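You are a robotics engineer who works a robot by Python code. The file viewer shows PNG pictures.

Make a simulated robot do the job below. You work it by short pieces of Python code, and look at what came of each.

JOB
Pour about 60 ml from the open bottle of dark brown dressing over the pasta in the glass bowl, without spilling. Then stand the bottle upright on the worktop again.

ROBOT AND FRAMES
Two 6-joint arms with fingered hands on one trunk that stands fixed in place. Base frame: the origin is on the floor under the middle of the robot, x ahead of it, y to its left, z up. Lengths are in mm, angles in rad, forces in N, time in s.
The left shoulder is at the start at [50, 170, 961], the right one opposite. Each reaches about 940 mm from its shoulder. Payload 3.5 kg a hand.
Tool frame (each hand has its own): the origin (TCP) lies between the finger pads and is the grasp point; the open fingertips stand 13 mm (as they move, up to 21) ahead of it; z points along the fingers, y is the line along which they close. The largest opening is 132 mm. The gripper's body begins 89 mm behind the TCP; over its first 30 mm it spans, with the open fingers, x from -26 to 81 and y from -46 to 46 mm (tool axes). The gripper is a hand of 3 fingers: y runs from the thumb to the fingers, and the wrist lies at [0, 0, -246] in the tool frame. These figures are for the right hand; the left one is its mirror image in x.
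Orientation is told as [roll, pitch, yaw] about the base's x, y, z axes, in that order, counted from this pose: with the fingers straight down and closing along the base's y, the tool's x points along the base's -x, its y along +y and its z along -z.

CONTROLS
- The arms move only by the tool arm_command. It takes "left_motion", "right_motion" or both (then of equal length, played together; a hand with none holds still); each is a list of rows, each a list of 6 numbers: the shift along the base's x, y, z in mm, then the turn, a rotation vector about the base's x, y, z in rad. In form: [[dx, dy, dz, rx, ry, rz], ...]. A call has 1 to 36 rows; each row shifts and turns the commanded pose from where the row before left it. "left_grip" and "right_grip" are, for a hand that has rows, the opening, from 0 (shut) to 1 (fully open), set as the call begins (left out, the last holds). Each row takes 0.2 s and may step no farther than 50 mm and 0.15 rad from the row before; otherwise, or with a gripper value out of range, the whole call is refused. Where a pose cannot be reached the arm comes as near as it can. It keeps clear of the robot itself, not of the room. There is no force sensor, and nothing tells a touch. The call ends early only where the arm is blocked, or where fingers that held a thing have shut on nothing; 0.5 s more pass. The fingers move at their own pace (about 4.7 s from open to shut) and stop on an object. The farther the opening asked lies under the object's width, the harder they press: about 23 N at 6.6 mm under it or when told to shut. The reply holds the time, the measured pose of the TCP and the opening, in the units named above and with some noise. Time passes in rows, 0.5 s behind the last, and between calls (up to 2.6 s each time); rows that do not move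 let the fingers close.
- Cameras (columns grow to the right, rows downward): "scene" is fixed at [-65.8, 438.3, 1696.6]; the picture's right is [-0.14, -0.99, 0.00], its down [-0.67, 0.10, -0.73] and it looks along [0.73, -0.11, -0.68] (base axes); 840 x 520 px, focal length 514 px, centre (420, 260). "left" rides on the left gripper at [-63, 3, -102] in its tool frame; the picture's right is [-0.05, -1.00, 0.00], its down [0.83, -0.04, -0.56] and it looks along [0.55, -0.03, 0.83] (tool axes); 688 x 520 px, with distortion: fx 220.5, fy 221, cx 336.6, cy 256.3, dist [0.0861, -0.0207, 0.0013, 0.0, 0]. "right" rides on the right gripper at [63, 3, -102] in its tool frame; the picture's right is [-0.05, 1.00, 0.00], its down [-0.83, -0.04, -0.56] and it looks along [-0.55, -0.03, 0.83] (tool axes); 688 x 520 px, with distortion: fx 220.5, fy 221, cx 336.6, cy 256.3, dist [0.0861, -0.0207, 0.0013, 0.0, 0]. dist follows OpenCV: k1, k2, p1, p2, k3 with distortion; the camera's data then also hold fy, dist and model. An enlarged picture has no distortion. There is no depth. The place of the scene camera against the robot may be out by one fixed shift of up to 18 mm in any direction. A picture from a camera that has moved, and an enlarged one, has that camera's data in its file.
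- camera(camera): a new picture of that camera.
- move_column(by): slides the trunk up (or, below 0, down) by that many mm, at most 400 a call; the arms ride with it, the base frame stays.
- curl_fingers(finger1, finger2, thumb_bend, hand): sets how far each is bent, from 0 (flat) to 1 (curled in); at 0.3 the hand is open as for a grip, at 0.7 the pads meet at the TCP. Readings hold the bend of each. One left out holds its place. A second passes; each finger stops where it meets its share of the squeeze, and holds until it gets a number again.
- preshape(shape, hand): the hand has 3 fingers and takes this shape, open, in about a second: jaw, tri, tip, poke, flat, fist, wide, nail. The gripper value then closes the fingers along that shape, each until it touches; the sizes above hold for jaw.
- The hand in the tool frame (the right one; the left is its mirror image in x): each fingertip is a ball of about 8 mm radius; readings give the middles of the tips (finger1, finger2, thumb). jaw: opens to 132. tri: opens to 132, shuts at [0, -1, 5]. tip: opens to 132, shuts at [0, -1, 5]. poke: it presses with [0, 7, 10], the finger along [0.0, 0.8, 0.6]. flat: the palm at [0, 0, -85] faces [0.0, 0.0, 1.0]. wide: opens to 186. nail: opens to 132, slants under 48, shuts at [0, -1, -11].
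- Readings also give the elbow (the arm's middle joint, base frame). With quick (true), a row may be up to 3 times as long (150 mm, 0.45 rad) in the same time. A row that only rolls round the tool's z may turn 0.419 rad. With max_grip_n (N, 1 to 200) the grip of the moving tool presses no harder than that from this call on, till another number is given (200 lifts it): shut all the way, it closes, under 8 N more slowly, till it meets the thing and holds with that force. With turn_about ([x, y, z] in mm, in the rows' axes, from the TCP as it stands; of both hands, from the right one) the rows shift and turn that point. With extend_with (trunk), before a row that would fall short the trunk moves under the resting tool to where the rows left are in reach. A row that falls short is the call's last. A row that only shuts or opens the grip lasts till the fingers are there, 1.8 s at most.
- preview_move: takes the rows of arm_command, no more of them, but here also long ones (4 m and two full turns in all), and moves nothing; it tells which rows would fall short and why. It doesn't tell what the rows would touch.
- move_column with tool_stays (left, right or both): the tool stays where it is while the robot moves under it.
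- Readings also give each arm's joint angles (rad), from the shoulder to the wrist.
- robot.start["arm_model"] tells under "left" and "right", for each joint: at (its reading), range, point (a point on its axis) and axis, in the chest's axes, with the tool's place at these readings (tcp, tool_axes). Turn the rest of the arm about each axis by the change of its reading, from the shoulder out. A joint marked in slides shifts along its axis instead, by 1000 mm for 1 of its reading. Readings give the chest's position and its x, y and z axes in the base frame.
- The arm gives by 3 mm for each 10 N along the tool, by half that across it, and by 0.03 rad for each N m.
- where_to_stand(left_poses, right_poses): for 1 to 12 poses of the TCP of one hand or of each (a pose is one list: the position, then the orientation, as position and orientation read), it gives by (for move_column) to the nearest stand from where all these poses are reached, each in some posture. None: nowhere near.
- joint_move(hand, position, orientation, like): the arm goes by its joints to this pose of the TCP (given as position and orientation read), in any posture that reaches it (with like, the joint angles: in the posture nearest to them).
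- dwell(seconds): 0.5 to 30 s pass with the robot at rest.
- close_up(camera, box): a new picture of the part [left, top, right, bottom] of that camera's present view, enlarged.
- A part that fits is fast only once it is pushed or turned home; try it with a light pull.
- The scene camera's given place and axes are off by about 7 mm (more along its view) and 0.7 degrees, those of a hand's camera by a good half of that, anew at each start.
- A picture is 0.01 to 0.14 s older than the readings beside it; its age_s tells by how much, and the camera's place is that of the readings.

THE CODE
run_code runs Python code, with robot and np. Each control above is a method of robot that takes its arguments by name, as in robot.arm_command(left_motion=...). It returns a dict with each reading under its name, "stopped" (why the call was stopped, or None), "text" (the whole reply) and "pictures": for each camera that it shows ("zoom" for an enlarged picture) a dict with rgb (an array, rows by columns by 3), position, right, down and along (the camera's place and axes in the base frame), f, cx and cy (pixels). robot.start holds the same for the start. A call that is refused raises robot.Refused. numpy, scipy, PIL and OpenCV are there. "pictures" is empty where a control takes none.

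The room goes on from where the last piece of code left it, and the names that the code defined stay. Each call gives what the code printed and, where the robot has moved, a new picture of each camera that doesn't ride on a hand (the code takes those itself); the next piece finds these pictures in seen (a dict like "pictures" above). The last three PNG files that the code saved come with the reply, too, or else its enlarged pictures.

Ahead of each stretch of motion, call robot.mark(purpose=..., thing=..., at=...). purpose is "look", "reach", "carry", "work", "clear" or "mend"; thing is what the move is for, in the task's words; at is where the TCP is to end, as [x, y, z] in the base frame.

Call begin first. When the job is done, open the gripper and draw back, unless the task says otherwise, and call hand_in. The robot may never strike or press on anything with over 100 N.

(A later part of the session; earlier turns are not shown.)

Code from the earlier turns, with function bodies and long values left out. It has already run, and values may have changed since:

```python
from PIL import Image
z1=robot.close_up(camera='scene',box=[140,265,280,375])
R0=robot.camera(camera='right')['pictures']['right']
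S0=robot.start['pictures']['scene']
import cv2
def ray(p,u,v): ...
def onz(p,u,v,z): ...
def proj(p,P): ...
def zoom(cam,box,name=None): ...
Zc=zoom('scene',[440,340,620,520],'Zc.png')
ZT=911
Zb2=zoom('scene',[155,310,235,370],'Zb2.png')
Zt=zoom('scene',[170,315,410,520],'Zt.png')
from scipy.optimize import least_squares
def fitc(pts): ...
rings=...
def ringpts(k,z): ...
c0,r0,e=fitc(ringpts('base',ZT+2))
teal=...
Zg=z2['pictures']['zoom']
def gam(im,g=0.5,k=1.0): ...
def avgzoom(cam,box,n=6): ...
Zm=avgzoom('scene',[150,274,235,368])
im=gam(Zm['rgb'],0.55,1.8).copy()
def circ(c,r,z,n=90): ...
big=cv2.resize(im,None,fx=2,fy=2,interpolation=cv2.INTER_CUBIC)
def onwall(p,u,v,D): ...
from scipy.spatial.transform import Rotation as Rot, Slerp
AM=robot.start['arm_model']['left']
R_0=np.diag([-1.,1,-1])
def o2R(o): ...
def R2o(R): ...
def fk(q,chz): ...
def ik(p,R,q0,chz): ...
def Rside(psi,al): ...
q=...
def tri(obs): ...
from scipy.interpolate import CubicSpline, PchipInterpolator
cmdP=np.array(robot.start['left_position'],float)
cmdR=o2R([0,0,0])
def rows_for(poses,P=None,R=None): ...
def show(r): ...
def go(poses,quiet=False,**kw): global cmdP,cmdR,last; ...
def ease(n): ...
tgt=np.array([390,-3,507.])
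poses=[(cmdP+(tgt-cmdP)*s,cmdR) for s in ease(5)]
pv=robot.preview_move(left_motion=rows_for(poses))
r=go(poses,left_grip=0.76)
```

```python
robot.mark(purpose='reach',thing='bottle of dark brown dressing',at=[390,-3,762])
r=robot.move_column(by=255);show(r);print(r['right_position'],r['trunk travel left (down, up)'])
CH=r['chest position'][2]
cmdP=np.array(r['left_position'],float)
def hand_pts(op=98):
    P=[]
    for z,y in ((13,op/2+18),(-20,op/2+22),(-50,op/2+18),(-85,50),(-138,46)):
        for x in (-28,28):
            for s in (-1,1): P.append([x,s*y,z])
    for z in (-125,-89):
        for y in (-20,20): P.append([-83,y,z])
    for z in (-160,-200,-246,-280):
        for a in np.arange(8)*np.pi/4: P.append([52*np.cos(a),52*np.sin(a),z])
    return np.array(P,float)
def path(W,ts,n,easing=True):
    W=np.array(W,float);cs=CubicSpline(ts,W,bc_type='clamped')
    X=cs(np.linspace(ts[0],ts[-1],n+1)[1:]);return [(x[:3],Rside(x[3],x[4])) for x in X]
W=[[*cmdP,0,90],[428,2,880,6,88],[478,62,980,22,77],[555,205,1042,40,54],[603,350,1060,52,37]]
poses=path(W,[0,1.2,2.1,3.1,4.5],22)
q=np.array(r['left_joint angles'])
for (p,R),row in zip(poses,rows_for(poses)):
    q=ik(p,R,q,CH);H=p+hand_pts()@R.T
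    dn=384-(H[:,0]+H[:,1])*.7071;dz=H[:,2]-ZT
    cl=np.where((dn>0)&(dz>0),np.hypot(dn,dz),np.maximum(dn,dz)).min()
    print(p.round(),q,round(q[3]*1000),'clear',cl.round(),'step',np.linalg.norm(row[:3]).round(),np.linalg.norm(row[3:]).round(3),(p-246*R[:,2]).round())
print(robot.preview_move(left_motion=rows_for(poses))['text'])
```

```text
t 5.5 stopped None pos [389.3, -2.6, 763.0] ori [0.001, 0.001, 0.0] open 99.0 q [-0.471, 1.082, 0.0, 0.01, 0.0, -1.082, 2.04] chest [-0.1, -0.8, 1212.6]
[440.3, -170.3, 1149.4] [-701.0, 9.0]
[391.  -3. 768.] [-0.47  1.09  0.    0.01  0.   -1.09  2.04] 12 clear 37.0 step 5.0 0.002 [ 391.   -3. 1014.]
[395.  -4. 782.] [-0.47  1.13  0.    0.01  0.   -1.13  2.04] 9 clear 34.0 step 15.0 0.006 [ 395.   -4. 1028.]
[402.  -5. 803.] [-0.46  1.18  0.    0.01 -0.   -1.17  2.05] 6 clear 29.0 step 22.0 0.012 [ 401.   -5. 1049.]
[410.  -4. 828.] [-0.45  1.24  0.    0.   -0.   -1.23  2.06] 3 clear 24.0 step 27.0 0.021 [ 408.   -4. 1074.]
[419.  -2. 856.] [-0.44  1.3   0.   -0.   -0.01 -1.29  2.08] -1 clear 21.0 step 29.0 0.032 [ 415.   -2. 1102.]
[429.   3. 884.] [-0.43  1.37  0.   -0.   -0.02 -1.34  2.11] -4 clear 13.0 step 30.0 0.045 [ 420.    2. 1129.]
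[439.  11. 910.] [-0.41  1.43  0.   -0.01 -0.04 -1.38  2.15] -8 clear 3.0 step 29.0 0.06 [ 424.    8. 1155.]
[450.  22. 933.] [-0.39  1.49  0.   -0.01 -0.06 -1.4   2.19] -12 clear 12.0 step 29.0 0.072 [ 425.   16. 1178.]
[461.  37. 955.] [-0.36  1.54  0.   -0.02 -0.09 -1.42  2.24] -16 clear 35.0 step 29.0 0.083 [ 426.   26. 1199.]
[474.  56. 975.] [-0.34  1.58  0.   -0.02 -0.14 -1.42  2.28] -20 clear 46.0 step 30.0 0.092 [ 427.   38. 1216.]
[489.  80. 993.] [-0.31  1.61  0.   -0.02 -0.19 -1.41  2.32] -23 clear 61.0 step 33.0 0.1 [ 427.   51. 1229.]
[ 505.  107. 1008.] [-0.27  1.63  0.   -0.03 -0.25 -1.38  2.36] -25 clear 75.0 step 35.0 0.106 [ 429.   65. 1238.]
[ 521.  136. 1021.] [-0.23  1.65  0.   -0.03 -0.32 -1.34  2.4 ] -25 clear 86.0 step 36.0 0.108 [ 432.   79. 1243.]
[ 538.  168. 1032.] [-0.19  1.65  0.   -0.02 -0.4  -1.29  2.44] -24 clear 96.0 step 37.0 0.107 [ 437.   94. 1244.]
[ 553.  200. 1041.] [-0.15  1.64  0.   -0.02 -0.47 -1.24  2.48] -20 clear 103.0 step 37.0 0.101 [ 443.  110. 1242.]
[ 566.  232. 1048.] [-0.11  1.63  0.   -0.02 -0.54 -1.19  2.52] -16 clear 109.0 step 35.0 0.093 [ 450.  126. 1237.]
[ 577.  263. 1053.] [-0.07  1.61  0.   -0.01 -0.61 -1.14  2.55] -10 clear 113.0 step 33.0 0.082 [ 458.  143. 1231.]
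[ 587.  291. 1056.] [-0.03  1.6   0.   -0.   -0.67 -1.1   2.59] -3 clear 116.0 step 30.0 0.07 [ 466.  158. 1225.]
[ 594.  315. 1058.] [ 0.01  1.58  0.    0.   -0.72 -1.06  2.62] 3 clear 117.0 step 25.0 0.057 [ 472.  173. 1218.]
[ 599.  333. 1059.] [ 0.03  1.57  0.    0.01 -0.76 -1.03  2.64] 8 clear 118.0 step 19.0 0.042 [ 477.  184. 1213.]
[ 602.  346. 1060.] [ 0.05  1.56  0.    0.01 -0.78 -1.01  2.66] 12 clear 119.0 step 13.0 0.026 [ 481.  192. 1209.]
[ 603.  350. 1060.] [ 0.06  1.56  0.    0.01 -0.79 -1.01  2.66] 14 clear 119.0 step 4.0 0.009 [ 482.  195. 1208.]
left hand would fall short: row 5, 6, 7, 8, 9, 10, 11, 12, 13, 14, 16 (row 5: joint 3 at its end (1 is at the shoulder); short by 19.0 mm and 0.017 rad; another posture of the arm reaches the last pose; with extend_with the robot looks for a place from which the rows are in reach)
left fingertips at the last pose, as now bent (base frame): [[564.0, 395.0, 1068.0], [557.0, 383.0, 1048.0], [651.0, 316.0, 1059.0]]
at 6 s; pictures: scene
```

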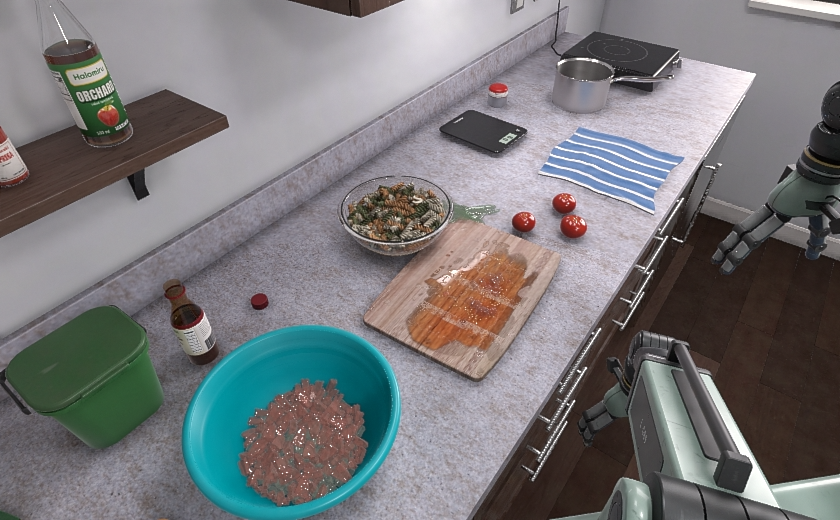

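```python
SH=np.array([50,170,CH+0.7])
def w2pose(x):
    q1,wz,L,psi,al=x;rad=np.sqrt(L*L-(wz-SH[2])**2);w=np.array([SH[0]+rad*np.cos(q1),SH[1]+rad*np.sin(q1),wz]);R=Rside(psi,al)
    return w+246*R[:,2],R
def pose2w(p,psi,al):
    w=np.array(p)-246*Rside(psi,al)[:,2];d=w-SH;return [np.arctan2(d[1],d[0]),w[2],np.linalg.norm(d),psi,al]
def wpath(W,ts,n):
    W=np.array(W,float);ts=np.array(ts,float)
    cs=PchipInterpolator(np.r_[ts[0]-1,ts,ts[-1]+1],np.vstack([W[0],W,W[-1]]))
    return [w2pose(x) for x in cs(np.linspace(ts[0],ts[-1],n+1)[1:])]
W=[pose2w(cmdP,0,90),[-0.47,1085,428,6,90],[-0.44,1165,428,24,88],[-0.33,1222,429,34,76],[-0.13,1228,434,44,52],pose2w([615,365,1060],52,36)]
poses=wpath(W,[0,.8,1.5,2.2,3.2,4.4],22)
q=np.array(r['left_joint angles'])
for (p,R),row in zip(poses,rows_for(poses)):
    q=ik(p,R,q,CH);H=p+hand_pts()@R.T
    dn=384-(H[:,0]+H[:,1])*.7071;dz=H[:,2]-ZT
    cl=np.where((dn>0)&(dz>0),np.hypot(dn,dz),np.maximum(dn,dz)).min()
    print(p.round(),q,round(q[3]*1000),'clear',cl.round(),'step',np.linalg.norm(row[:3]).round(),np.linalg.norm(row[3:]).round(3),(p-246*R[:,2]).round())
print(robot.preview_move(left_motion=rows_for(poses))['text'])
```

```text
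[392.  -4. 771.] [-0.47  1.1   0.    0.01  0.   -1.1   2.05] 12 clear 36.0 step 9.0 0.009 [ 392.   -4. 1017.]
[399.  -8. 791.] [-0.47  1.15  0.    0.01  0.   -1.15  2.07] 11 clear 33.0 step 21.0 0.023 [ 399.   -8. 1037.]
[407. -12. 815.] [-0.47  1.21  0.    0.01  0.   -1.21  2.11] 9 clear 29.0 step 26.0 0.033 [ 407.  -12. 1061.]
[414. -15. 839.] [-0.47  1.27  0.    0.01  0.   -1.27  2.14] 9 clear 30.0 step 25.0 0.039 [ 414.  -15. 1085.]
[421. -16. 862.] [-0.47  1.32  0.    0.01 -0.   -1.32  2.21] 9 clear 34.0 step 24.0 0.07 [ 420.  -17. 1108.]
[430. -15. 886.] [-0.46  1.38  0.    0.01 -0.01 -1.37  2.31] 9 clear 32.0 step 26.0 0.104 [ 427.  -16. 1132.]
[439. -11. 909.] [-0.45  1.44  0.    0.01 -0.02 -1.42  2.4 ] 9 clear 29.0 step 25.0 0.102 [ 432.  -13. 1155.]
[448.  -3. 929.] [-0.43  1.48  0.    0.01 -0.04 -1.45  2.45] 9 clear 21.0 step 24.0 0.072 [ 437.   -8. 1175.]
[465.  14. 951.] [-0.4   1.53  0.    0.01 -0.08 -1.47  2.48] 9 clear 30.0 step 33.0 0.075 [ 444.    2. 1196.]
[486.  38. 971.] [-0.37  1.57  0.    0.01 -0.14 -1.47  2.49] 9 clear 48.0 step 37.0 0.085 [ 450.   16. 1213.]
[505.  64. 983.] [-0.33  1.59  0.    0.01 -0.2  -1.45  2.5 ] 10 clear 53.0 step 35.0 0.085 [ 456.   31. 1222.]
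[524.  92. 991.] [-0.29  1.6   0.    0.01 -0.26 -1.4   2.52] 10 clear 59.0 step 34.0 0.088 [ 461.   46. 1224.]
[ 544.  124. 1000.] [-0.25  1.6   0.    0.01 -0.33 -1.35  2.53] 11 clear 66.0 step 39.0 0.098 [ 467.   62. 1226.]
[ 562.  157. 1012.] [-0.21  1.6   0.    0.01 -0.41 -1.3   2.54] 12 clear 76.0 step 40.0 0.099 [ 472.   80. 1227.]
[ 578.  189. 1024.] [-0.17  1.61  0.    0.01 -0.48 -1.25  2.55] 14 clear 86.0 step 38.0 0.092 [ 476.   97. 1228.]
[ 589.  219. 1034.] [-0.13  1.61  0.    0.01 -0.54 -1.21  2.56] 15 clear 96.0 step 33.0 0.077 [ 480.  114. 1228.]
[ 598.  249. 1042.] [-0.09  1.6   0.    0.02 -0.59 -1.16  2.57] 16 clear 103.0 step 32.0 0.069 [ 484.  132. 1226.]
[ 605.  281. 1049.] [-0.04  1.59  0.    0.02 -0.65 -1.11  2.59] 18 clear 109.0 step 34.0 0.071 [ 487.  152. 1222.]
[ 611.  313. 1054.] [ 0.01  1.58  0.    0.02 -0.7  -1.06  2.61] 21 clear 113.0 step 32.0 0.066 [ 490.  173. 1216.]
[ 614.  339. 1057.] [ 0.05  1.57  0.    0.02 -0.75 -1.02  2.63] 23 clear 116.0 step 27.0 0.055 [ 492.  191. 1211.]
[ 615.  358. 1059.] [ 0.07  1.56  0.    0.02 -0.79 -0.99  2.65] 24 clear 118.0 step 19.0 0.037 [ 492.  203. 1206.]
[ 615.  365. 1060.] [ 0.09  1.55  0.    0.02 -0.8  -0.97  2.66] 25 clear 119.0 step 7.0 0.014 [ 492.  208. 1205.]
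every row is in reach
left fingertips at the last pose, as now bent (base frame): [[577.0, 410.0, 1068.0], [569.0, 399.0, 1048.0], [664.0, 332.0, 1059.0]]
at 6 s; pictures: scene
```

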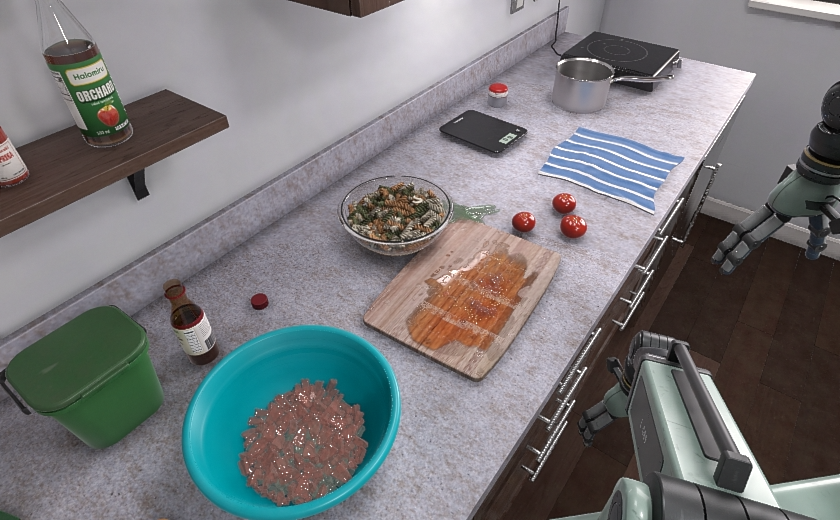

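```python
W=[pose2w(cmdP,0,90),[-0.47,1090,427,6,90],[-0.45,1185,427,24,89],[-0.34,1235,429,34,77],[-0.13,1232,434,44,52],pose2w([615,365,1060],52,36)]
poses=wpath(W,[0,.8,1.55,2.25,3.25,4.4],22)
pv=robot.preview_move(left_motion=rows_for(poses))['text'];print(pv)
assert pv.startswith('every row')
robot.mark(purpose='reach',thing='bottle of dark brown dressing',at=[615,365,1060])
r=go(poses)
L1=robot.camera(camera='left')['pictures']['left'];r1=r
Image.fromarray(L1['rgb']).resize((1376,1040),Image.LANCZOS).save('a.png')
print({k:v for k,v in L1.items() if k!='rgb'})
```

```text
every row is in reach
left fingertips at the last pose, as now bent (base frame): [[576.0, 410.0, 1068.0], [569.0, 399.0, 1048.0], [663.0, 331.0, 1059.0]]
t 11.2 stopped None pos [612.3, 366.1, 1060.0] ori [0.003, -0.945, 0.906] open 99.0 q [0.086, 1.555, 0.0, 0.023, -0.799, -0.976, 2.656] chest [0.1, -0.5, 1212.6]
{'position': array([ 583.4,  331.3, 1173. ]), 'right': array([ 0.81, -0.59,  0.04]), 'down': array([-0.54, -0.76, -0.35]), 'along': array([ 0.24,  0.26, -0.94]), 'f': 220.5, 'cx': 336.6, 'cy': 256.3, 'fy': 221.0, 'dist': array([ 0.09, -0.02,  0.  ,  0.  ,  0.  ]), 'model': 'radial', 'age_s': 0.1}
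at 11 s; pictures: scene, a.png
```

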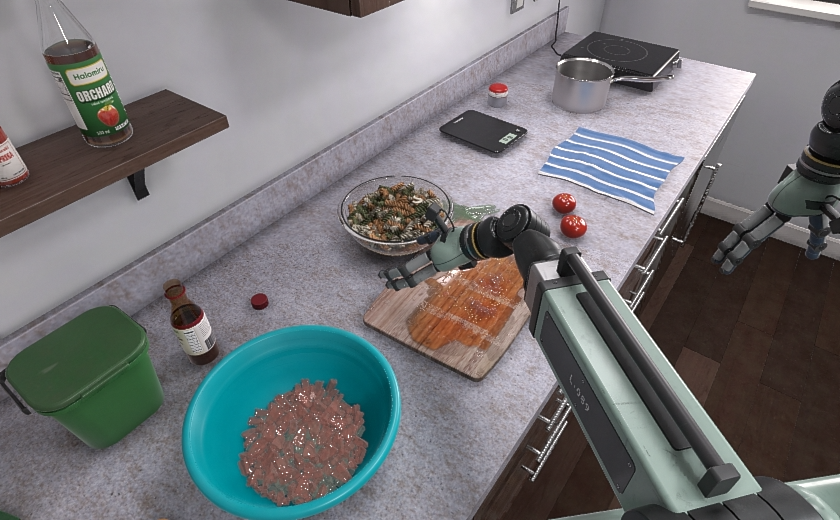

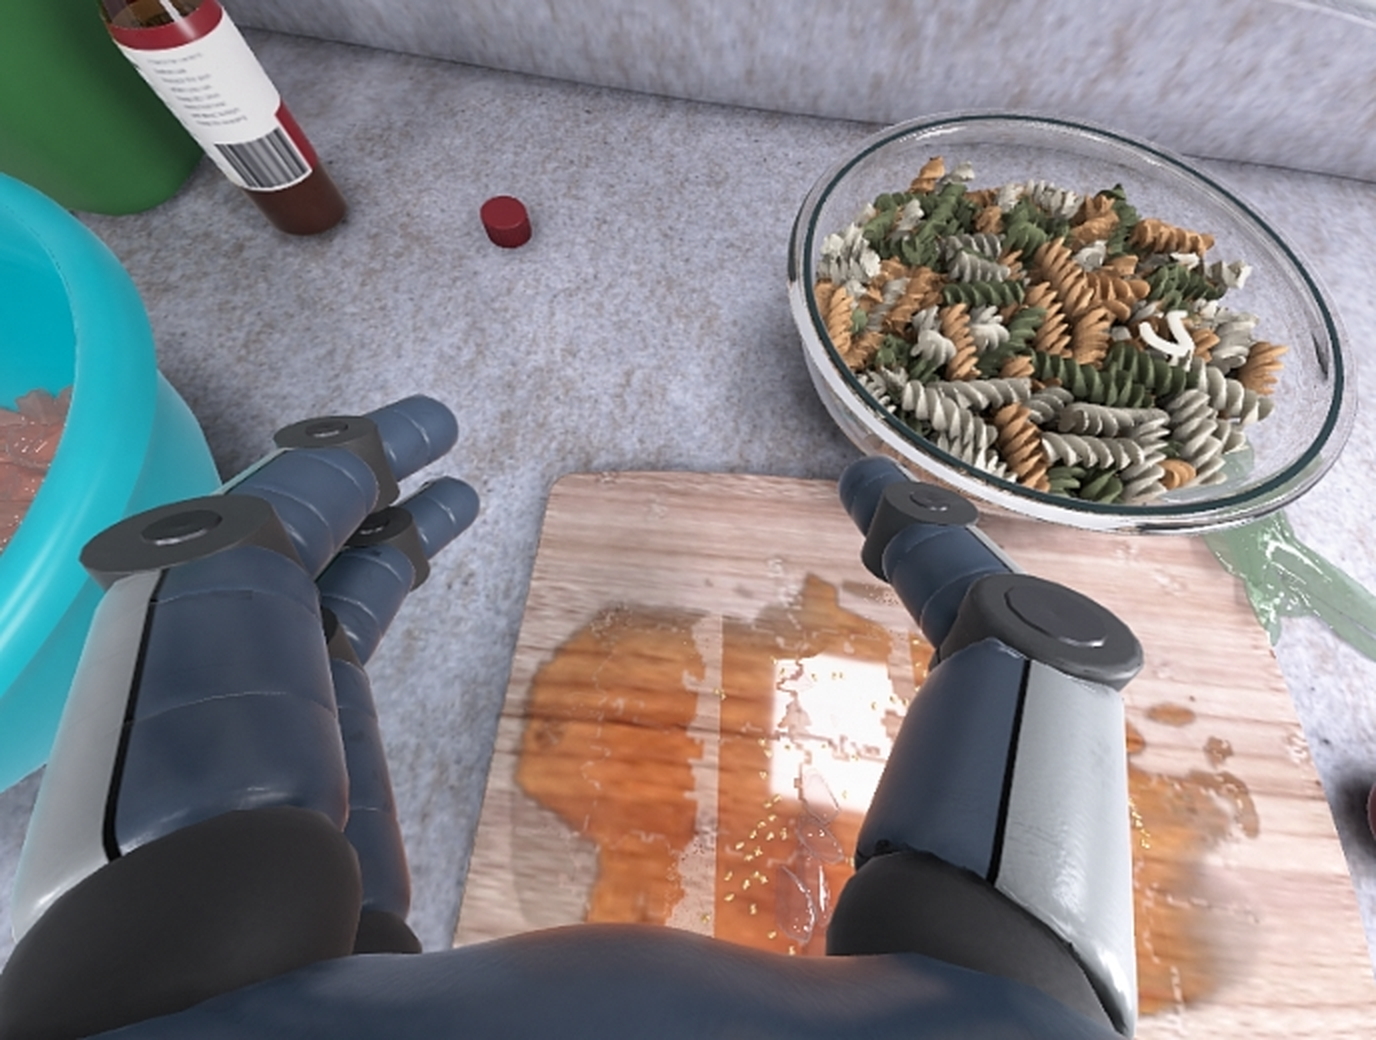

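```python
Z1=z1['pictures']['zoom']
print('cap top',tri([(Z1,651,161),(L1,251.5,106)]))
print('noodle tip',tri([(Zg,482,197),(L1,571.5,164)]),tri([(Zg,492,171),(L1,591,157)]))
print('board corner',tri([(S0,364,317),(L1,277,239)]))
def fitring(obs,x0):
    def f(x):
        return np.array([np.linalg.norm(onz(p,u,v,x[2])[:2]-x[:2])-x[3] for p,u,v in obs])
    s=least_squares(f,x0);return s.x,s.fun.std().round(2)
gS=[(143,232),(160,180),(215,125),(300,88),(400,75),(500,87),(590,121),(640,170),(655,220),(640,280),(585,335),(490,373),(385,386),(280,371),(200,332),(155,280)]
gL=[(808,265),(830,195),(880,143),(970,117),(1070,127),(1170,168),(1260,230),(1320,305),(1340,380),(1320,445),(1260,490),(1160,510),(1060,500),(960,465),(880,408),(825,335)]
GB,e=fitring([(Zg,u,v) for u,v in gS]+[(L1,u/2-.25,v/2-.25) for u,v in gL],[865,358,1000,125]);print('glass',GB,e)
tL=[(10,175),(70,212),(120,265),(148,330),(157,400),(140,480),(30,660)]
TB,e=fitring([(Zt,u,v) for u,v in teal]+[(L1,u/2,v/2) for u,v in tL],[350,560,1040,150]);print('teal',TB,e)
ZL1=zoom('left',[40,0,200,130],'a.png')
```

```text
cap top (array([682.39, 658.63, 931.72]), [0.4, 0.4])
noodle tip (array([ 851.32,  322.56, 1013.76]), [3.2, 3.2]) (array([ 867.6 ,  316.48, 1016.43]), [3.9, 3.9])
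board corner (array([599.54, 452.07, 938.39]), [1.0, 1.0])
glass [ 848.67  362.59 1008.78  119.54] 3.0
teal [ 357.11  560.38 1030.72  155.45] 1.45
at 11 s; pictures: a.png
```

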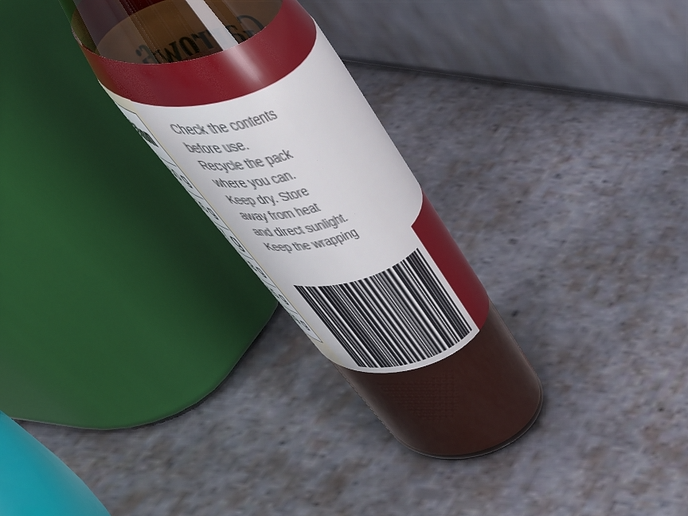

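```python
for ob in ([(Zb2,502,265),(ZL1,293,286)],[(Zb2,537,345),(ZL1,360,367)],[(Zb2,452,139),(ZL1,175,130)]): print(tri(ob))
bL=[(412,447),(430,457),(455,460),(490,452),(520,434),(538,412),(543,395)]
lL=[(335,364),(355,371),(385,373),(420,367),(455,351),(480,329),(489,308)]
print('base',fitring([(Zb2,u,v) for u,v in rings['base'][0][1]]+[(ZL1,u,v) for u,v in bL],[573,754,913,27]))
print('lab0',fitring([(Zb2,u,v) for u,v in rings['lab0'][0][1]]+[(ZL1,u,v) for u,v in lL],[573,754,946,27]))
def teal_clear(p,R):
    w=p-246*R[:,2];P=np.vstack([np.linspace(SH,w,80),np.linspace(w,p,30)])
    d=np.linalg.norm(P[:,:2]-TB[:2],axis=1)-(TB[3]-6);D=np.hypot(d,P[:,2]-TB[2])-6
    return D[:80].min().round(),D[80:].min().round()
for psi,al,h in ((80,25,80),(80,27,80),(78,24,80),(75,25,80),(80,30,80)):
    R=Rside(psi,al);p=np.array([570,751,915+h]);print(psi,al,h,teal_clear(p,R),ik(p,R,[0.5,1.4,0,.2,-1,-.9,2.8],CH))
print(r1['left_fingertips'])
```

```text
(array([550.74, 732.24, 974.95]), [1.4, 1.4])
(array([550.8 , 732.57, 949.41]), [0.7, 0.7])
(array([ 552.14,  731.67, 1012.94]), [1.3, 1.3])
base (array([570.31, 752.56, 914.57,  25.95]), np.float64(0.59))
lab0 (array([570.34, 751.91, 947.34,  27.19]), np.float64(0.72))
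80 25 80 (np.float64(67.0), np.float64(48.0)) [ 0.64  1.38  0.    0.19 -1.13 -0.76  2.94]
80 27 80 (np.float64(74.0), np.float64(52.0)) [ 0.65  1.4   0.    0.19 -1.07 -0.77  2.89]
78 24 80 (np.float64(61.0), np.float64(43.0)) [ 0.65  1.38  0.    0.19 -1.15 -0.71  2.95]
75 25 80 (np.float64(63.0), np.float64(40.0)) [ 0.67  1.38  0.    0.18 -1.1  -0.65  2.88]
80 30 80 (np.float64(85.0), np.float64(58.0)) [ 0.65  1.42  0.    0.2  -0.98 -0.78  2.81]
[[-12.2, 58.0, 5.0], [11.7, 57.8, 6.0], [0.6, -59.4, 3.2]]
at 11 s; pictures: none, as the robot has not moved
```

```python
def toolcam(p,r):
    R=o2R(r['left_orientation']);P=np.array(r['left_position'])
    q=dict(p);q['position']=R.T@(p['position']-P)
    for k in ('right','down','along'): q[k]=R.T@p[k]
    return q
T1=toolcam(L1,r1);print(T1['position'],T1['along'])
for u,v,x in ((185,527,-25),(328,428,-22),(1055,615,-14),(930,500,-11)):
    d=ray(T1,u/2,v/2);print(T1['position']+d*(x-T1['position'][0])/d[0])
ZT=913.
B=np.array([570.3,752.])
def pchip(W,ts,n):
    W=np.array(W,float);ts=np.array(ts,float)
    cs=PchipInterpolator(np.r_[ts[0]-1,ts,ts[-1]+1],np.vstack([W[0],W,W[-1]]))
    return cs(np.linspace(ts[0],ts[-1],n+1)[1:])
def ringclear(P,C,rr=6): return (np.hypot(np.linalg.norm(P[:,:2]-C[:2],axis=1)-(C[3]-rr),np.maximum(P[:,2]-C[2],0))-rr).min()
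def dense(op):
    P=[]
    for z in np.arange(13,-140,-8.):
        y=np.interp(z,[-138,-85,-50,-20,13],[46,50,op/2+18,op/2+24,op/2+18])
        for x in (-28,0,28):
            for s in (-1,1): P.append([x,s*y,z])
    for z in np.arange(-140,-290,-10.):
        for a in np.arange(12)*np.pi/6: P.append([48*np.cos(a),48*np.sin(a),z])
    return np.array(P)
HP=dense(99)
pre=np.array([*(B-95*np.array([np.cos(np.radians(87)),np.sin(np.radians(87))])),1078])
poses=[(x[:3],Rside(x[3],x[4])) for x in pchip([[*cmdP,52,36],[592,510,1092,70,32],[*pre,85,30]],[0,1.3,2.6],13)]
fin=[(pre+(np.r_[B,ZT+80]-pre)*s,Rside(85,30)) for s in ease(8)]
q=np.array(r1['left_joint angles'])
for (p,R),row in zip(poses+fin,rows_for(poses+fin)):
    q=ik(p,R,q,CH);print(p.round(),q,ringclear(p+HP@R.T,TB).round(),teal_clear(p,R),np.linalg.norm(row[:3]).round())
print(robot.preview_move(left_motion=rows_for(poses+fin))['text'])
```

```text
[ -65.1     1.59 -102.83] [ 0.55 -0.03  0.83]
[-25.    65.2  -50.85]
[-22.    72.85 -10.91]
[-14.   -62.16 -50.34]
[-11.   -63.14 -10.93]
[ 614.  371. 1062.] [ 0.09  1.55  0.    0.03 -0.8  -0.98  2.66] 94.0 (np.float64(269.0), np.float64(166.0)) 7.0
[ 611.  388. 1067.] [ 0.12  1.56  0.    0.03 -0.82 -0.99  2.67] 83.0 (np.float64(264.0), np.float64(156.0)) 18.0
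[ 608.  412. 1074.] [ 0.15  1.57  0.    0.04 -0.83 -1.    2.69] 69.0 (np.float64(257.0), np.float64(142.0)) 25.0
[ 603.  441. 1081.] [ 0.2   1.58  0.    0.05 -0.85 -1.02  2.7 ] 54.0 (np.float64(249.0), np.float64(128.0)) 30.0
[ 598.  470. 1088.] [ 0.24  1.59  0.    0.06 -0.87 -1.03  2.72] 42.0 (np.float64(240.0), np.float64(116.0)) 31.0
[ 594.  498. 1091.] [ 0.28  1.59  0.    0.07 -0.89 -1.04  2.74] 35.0 (np.float64(231.0), np.float64(107.0)) 28.0
[ 590.  522. 1092.] [ 0.31  1.59  0.    0.08 -0.91 -1.05  2.75] 30.0 (np.float64(222.0), np.float64(100.0)) 24.0
[ 585.  550. 1090.] [ 0.35  1.58  0.    0.09 -0.92 -1.05  2.77] 25.0 (np.float64(210.0), np.float64(93.0)) 28.0
[ 580.  580. 1087.] [ 0.4   1.57  0.    0.11 -0.94 -1.05  2.79] 22.0 (np.float64(198.0), np.float64(87.0)) 31.0
[ 574.  609. 1084.] [ 0.44  1.56  0.    0.12 -0.95 -1.05  2.81] 19.0 (np.float64(188.0), np.float64(85.0)) 30.0
[ 570.  633. 1081.] [ 0.47  1.56  0.    0.13 -0.96 -1.05  2.82] 19.0 (np.float64(179.0), np.float64(85.0)) 25.0
[ 567.  651. 1079.] [ 0.5   1.55  0.    0.14 -0.97 -1.05  2.83] 20.0 (np.float64(174.0), np.float64(86.0)) 18.0
[ 565.  657. 1078.] [ 0.5   1.55  0.    0.15 -0.97 -1.05  2.84] 21.0 (np.float64(172.0), np.float64(86.0)) 7.0
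[ 566.  661. 1075.] [ 0.51  1.54  0.    0.15 -0.97 -1.05  2.84] 20.0 (np.float64(169.0), np.float64(85.0)) 5.0
[ 566.  671. 1066.] [ 0.52  1.53  0.    0.16 -0.98 -1.03  2.84] 16.0 (np.float64(159.0), np.float64(83.0)) 14.0
[ 567.  686. 1052.] [ 0.55  1.51  0.    0.17 -0.98 -0.99  2.85] 13.0 (np.float64(146.0), np.float64(80.0)) 21.0
[ 568.  705. 1036.] [ 0.57  1.48  0.    0.18 -0.99 -0.96  2.86] 12.0 (np.float64(129.0), np.float64(76.0)) 24.0
[ 569.  723. 1019.] [ 0.6   1.45  0.    0.19 -1.   -0.93  2.87] 17.0 (np.float64(113.0), np.float64(72.0)) 24.0
[ 570.  738. 1005.] [ 0.62  1.43  0.    0.2  -1.01 -0.9   2.88] 15.0 (np.float64(100.0), np.float64(69.0)) 21.0
[570. 748. 996.] [ 0.63  1.42  0.    0.21 -1.01 -0.88  2.89] 14.0 (np.float64(91.0), np.float64(67.0)) 14.0
[570. 752. 993.] [ 0.63  1.42  0.    0.21 -1.01 -0.87  2.89] 14.0 (np.float64(87.0), np.float64(66.0)) 5.0
every row is in reach
left fingertips at the last pose, as now bent (base frame): [[513.0, 768.0, 1002.0], [512.0, 757.0, 981.0], [629.0, 751.0, 992.0]]
at 11 s; pictures: scene
```

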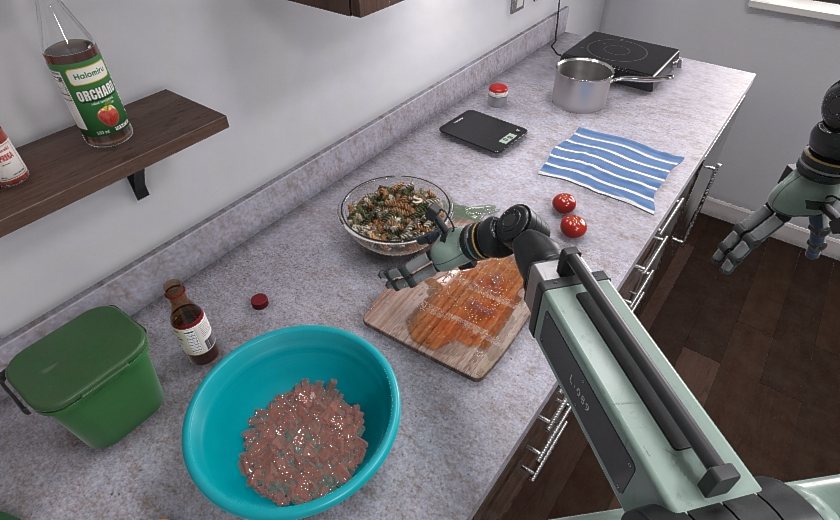

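```python
def dense(op):
    P=[]
    for z in np.arange(13,-140,-8.):
        y=np.interp(z,[-138,-89,-55,-11,13],[46,48,50+op*.3,op/2+33,op/2+16])
        for x in (-26,0,26):
            for s in (-1,1): P.append([x,s*y,z])
    for z in np.arange(-140,-290,-10.):
        for a in np.arange(12)*np.pi/6: P.append([48*np.cos(a),48*np.sin(a),z])
    return np.array(P)
HP=dense(99)
PSI,AL=88,30
pre=np.array([B[0]+4,B[1]-78,1088])
poses=[(x[:3],Rside(x[3],x[4])) for x in pchip([[*cmdP,52,36],[598,520,1100,72,32],[*pre,PSI,AL]],[0,1.3,2.6],13)]
fin=[(pre+(np.r_[B,ZT+80]-pre)*s,Rside(PSI,AL)) for s in ease(8)]
q=np.array(r1['left_joint angles']);cl=[]
for (p,R) in poses+fin:
    q=ik(p,R,q,CH);cl.append(round(ringclear(p+HP@R.T,TB)))
print(cl,q)
pv=robot.preview_move(left_motion=rows_for(poses+fin))['text'];print(pv)
assert pv.startswith('every row') and min(cl[:13])>20
robot.mark(purpose='reach',thing='bottle of dark brown dressing',at=pre.tolist())
r2=go(poses)
L2=robot.camera(camera='left')['pictures']['left']
Image.fromarray(L2['rgb']).resize((1376,1040),Image.LANCZOS).save('a.png')
ZL2=zoom('left',[230,0,440,260],'b.png')
ZS2=zoom('scene',[120,230,420,420],'c.png')
```

```text
[83, 73, 62, 53, 48, 46, 42, 38, 36, 35, 36, 36, 37, 34, 27, 21, 15, 17, 23, 20, 20] [ 0.62  1.42  0.    0.22 -1.03 -0.93  2.93]
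every row is in reach
left fingertips at the last pose, as now bent (base frame): [[512.0, 765.0, 1003.0], [512.0, 754.0, 981.0], [629.0, 754.0, 993.0]]
t 14.2 stopped None pos [573.4, 675.4, 1089.7] ori [-0.001, -1.047, 1.537] open 99.2 q [0.513, 1.573, 0.0, 0.173, -0.974, -1.101, 2.843] chest [0.3, 0.8, 1212.3]
at 14 s; pictures: scene, a.png, b.png, c.png
```

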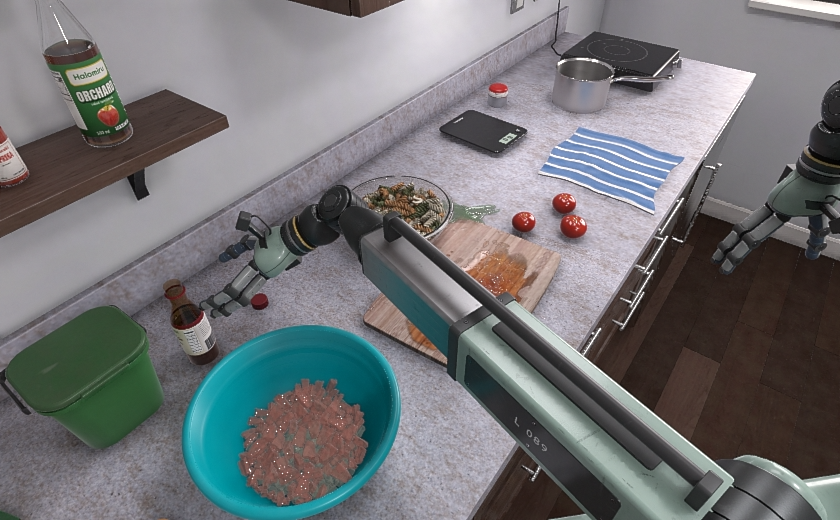

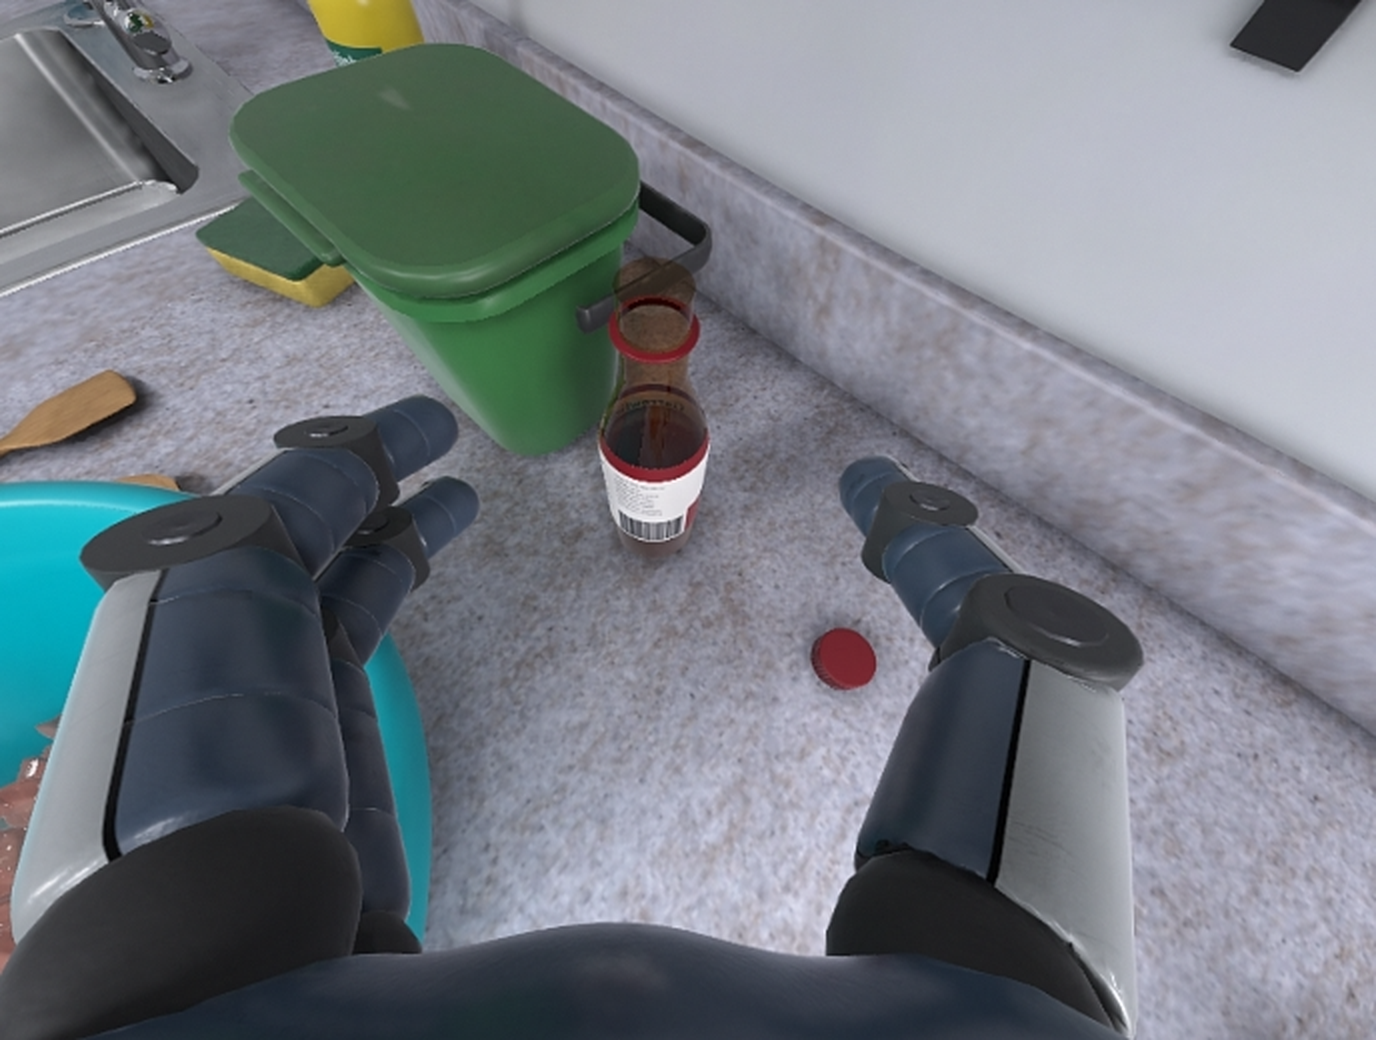

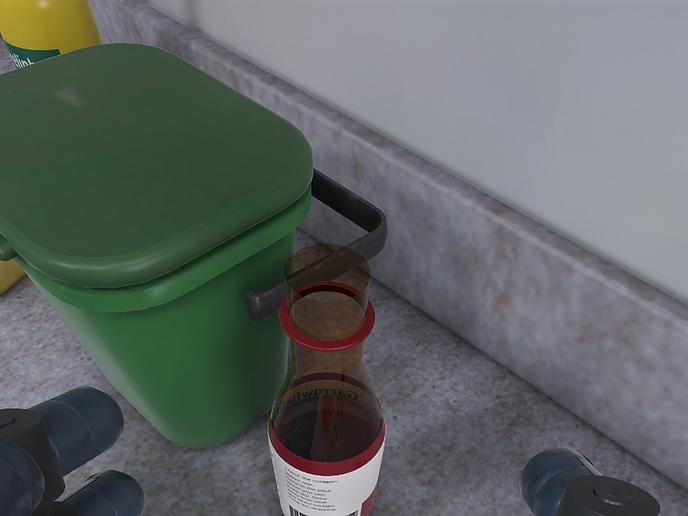

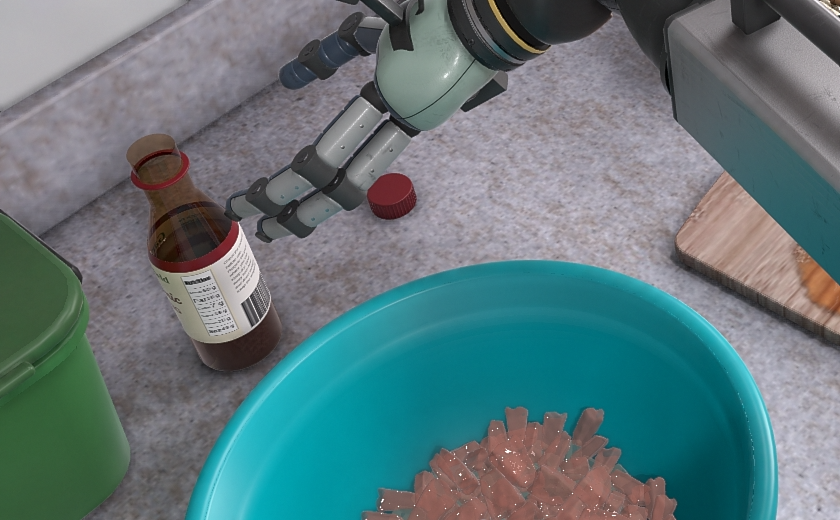

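```python
ZL2a=avgzoom('left',[285,122,370,212],4)
ZL2b=avgzoom('left',[285,185,370,285],4)
Image.fromarray(gam(ZL2a['rgb'],.6,1.4)).resize((1376,1032),Image.LANCZOS).save('a.png')
Image.fromarray(gam(ZL2b['rgb'],.55,1.5)).resize((1376,1032),Image.LANCZOS).save('b.png')
print(ZL2a['rgb'].shape)
R=o2R(r2['left_orientation']);tips=np.array(r2['left_position'])+np.array(r2['left_fingertips'])@R.T
print(proj(ZS2,tips),proj(L2,tips)*2)
```

```text
(516, 688, 3)
[[251.25 209.11]
 [281.09 231.77]
 [303.69  82.12]] [[451.02 434.65]
 [472.13 509.33]
 [881.47 500.38]]
at 14 s; pictures: a.png, b.png
```

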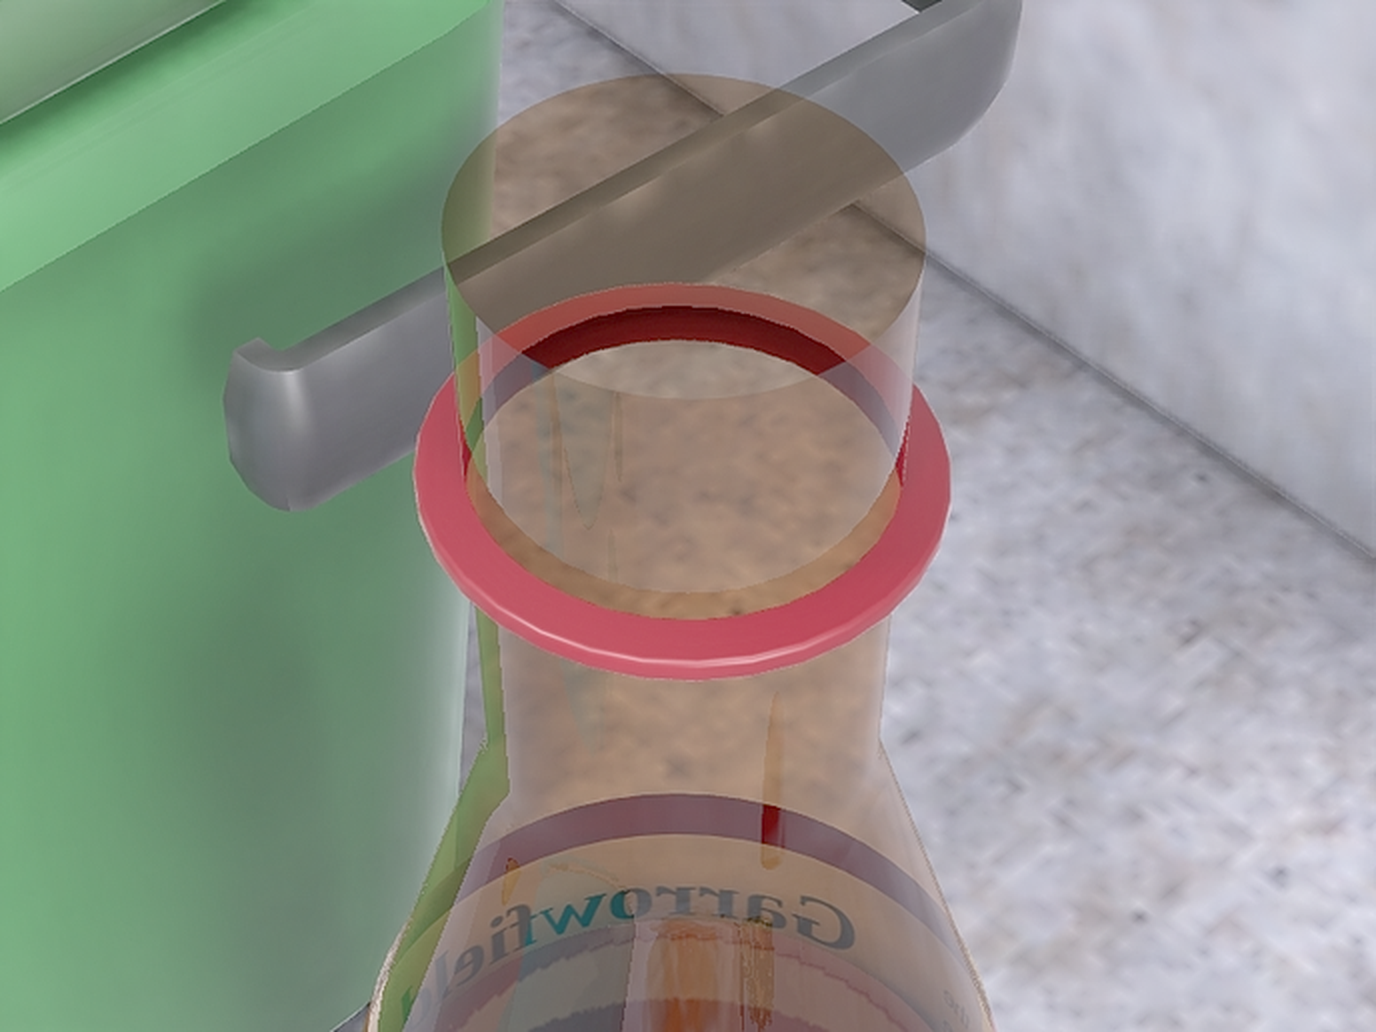

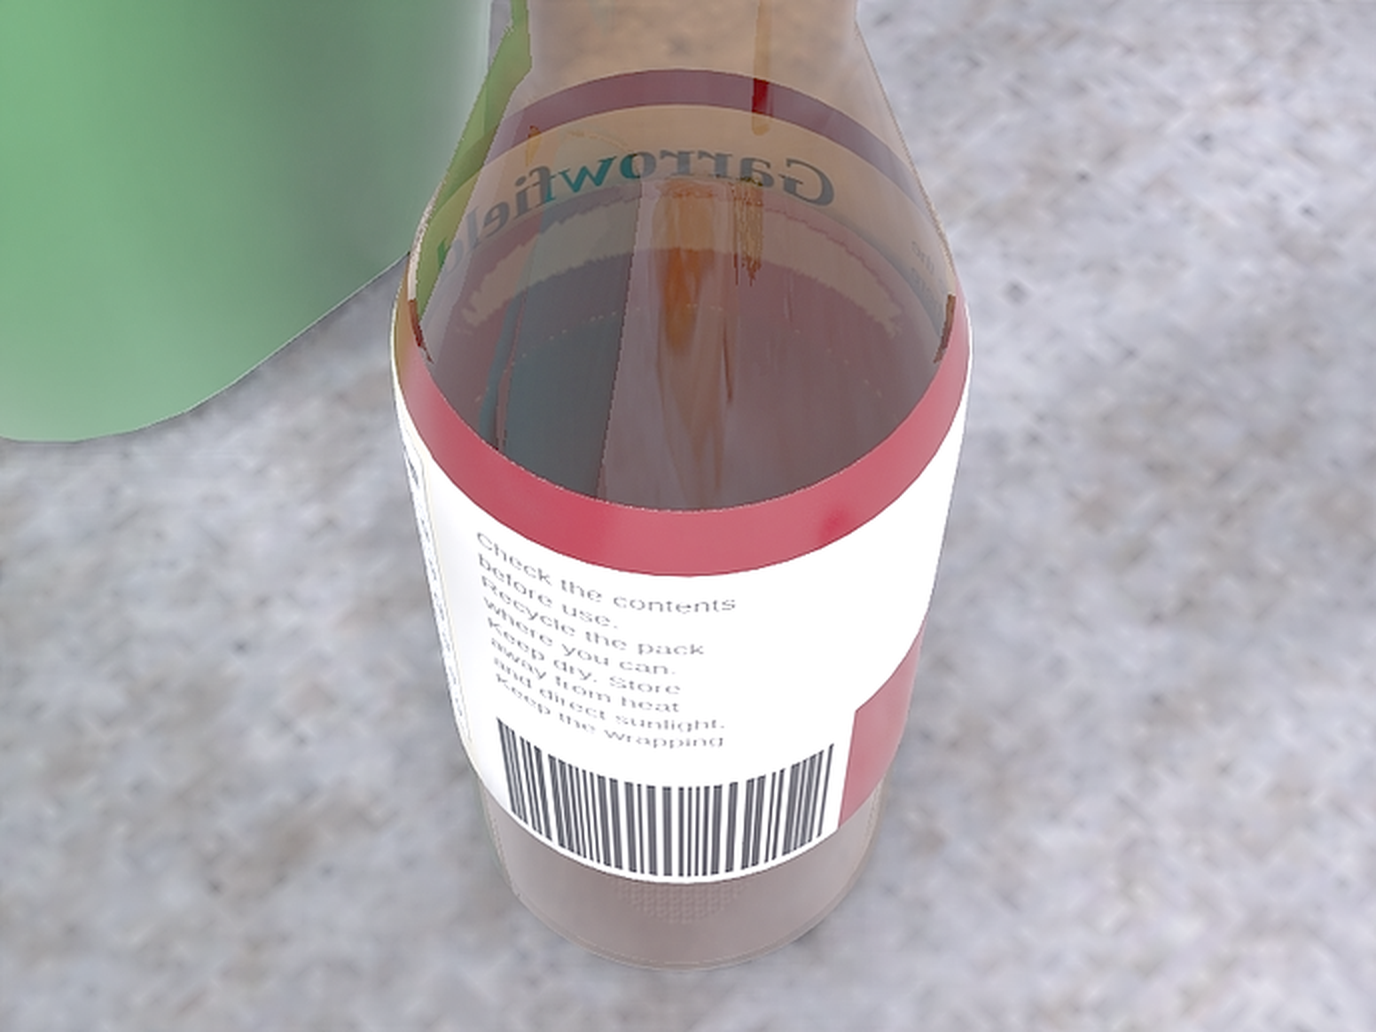

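```python
F1=zoom('left',[170,185,260,285]);F2=zoom('left',[400,210,480,290]);F3=zoom('scene',[190,240,270,325])
for z,n in ((F1,'a.png'),(F2,'b.png'),(F3,'c.png')):
    im=gam(z['rgb'],.65,1.2).copy()
    for t in tips:
        d=t-z['position'];D=np.linalg.norm(d);d/=D;a=np.cross(d,[0,0,1]);a/=np.linalg.norm(a);b=np.cross(d,a)
        for u,v in proj(z,[t+8*(np.cos(s)*a+np.sin(s)*b) for s in np.linspace(0,6.28,60)]): cv2.circle(im,(int(u),int(v)),1,(255,255,0),-1)
    print(proj(z,tips))
    Image.fromarray(im).save(n)
```

```text
[[ 391.04  167.3 ]
 [ 442.68  358.79]
 [1498.92  335.74]]
[[-1023.4     49.84]
 [ -959.23   287.77]
 [  353.2    259.14]]
[[287.55 406.31]
 [354.26 456.96]
 [404.77 122.44]]
at 14 s; pictures: a.png, b.png, c.png
```

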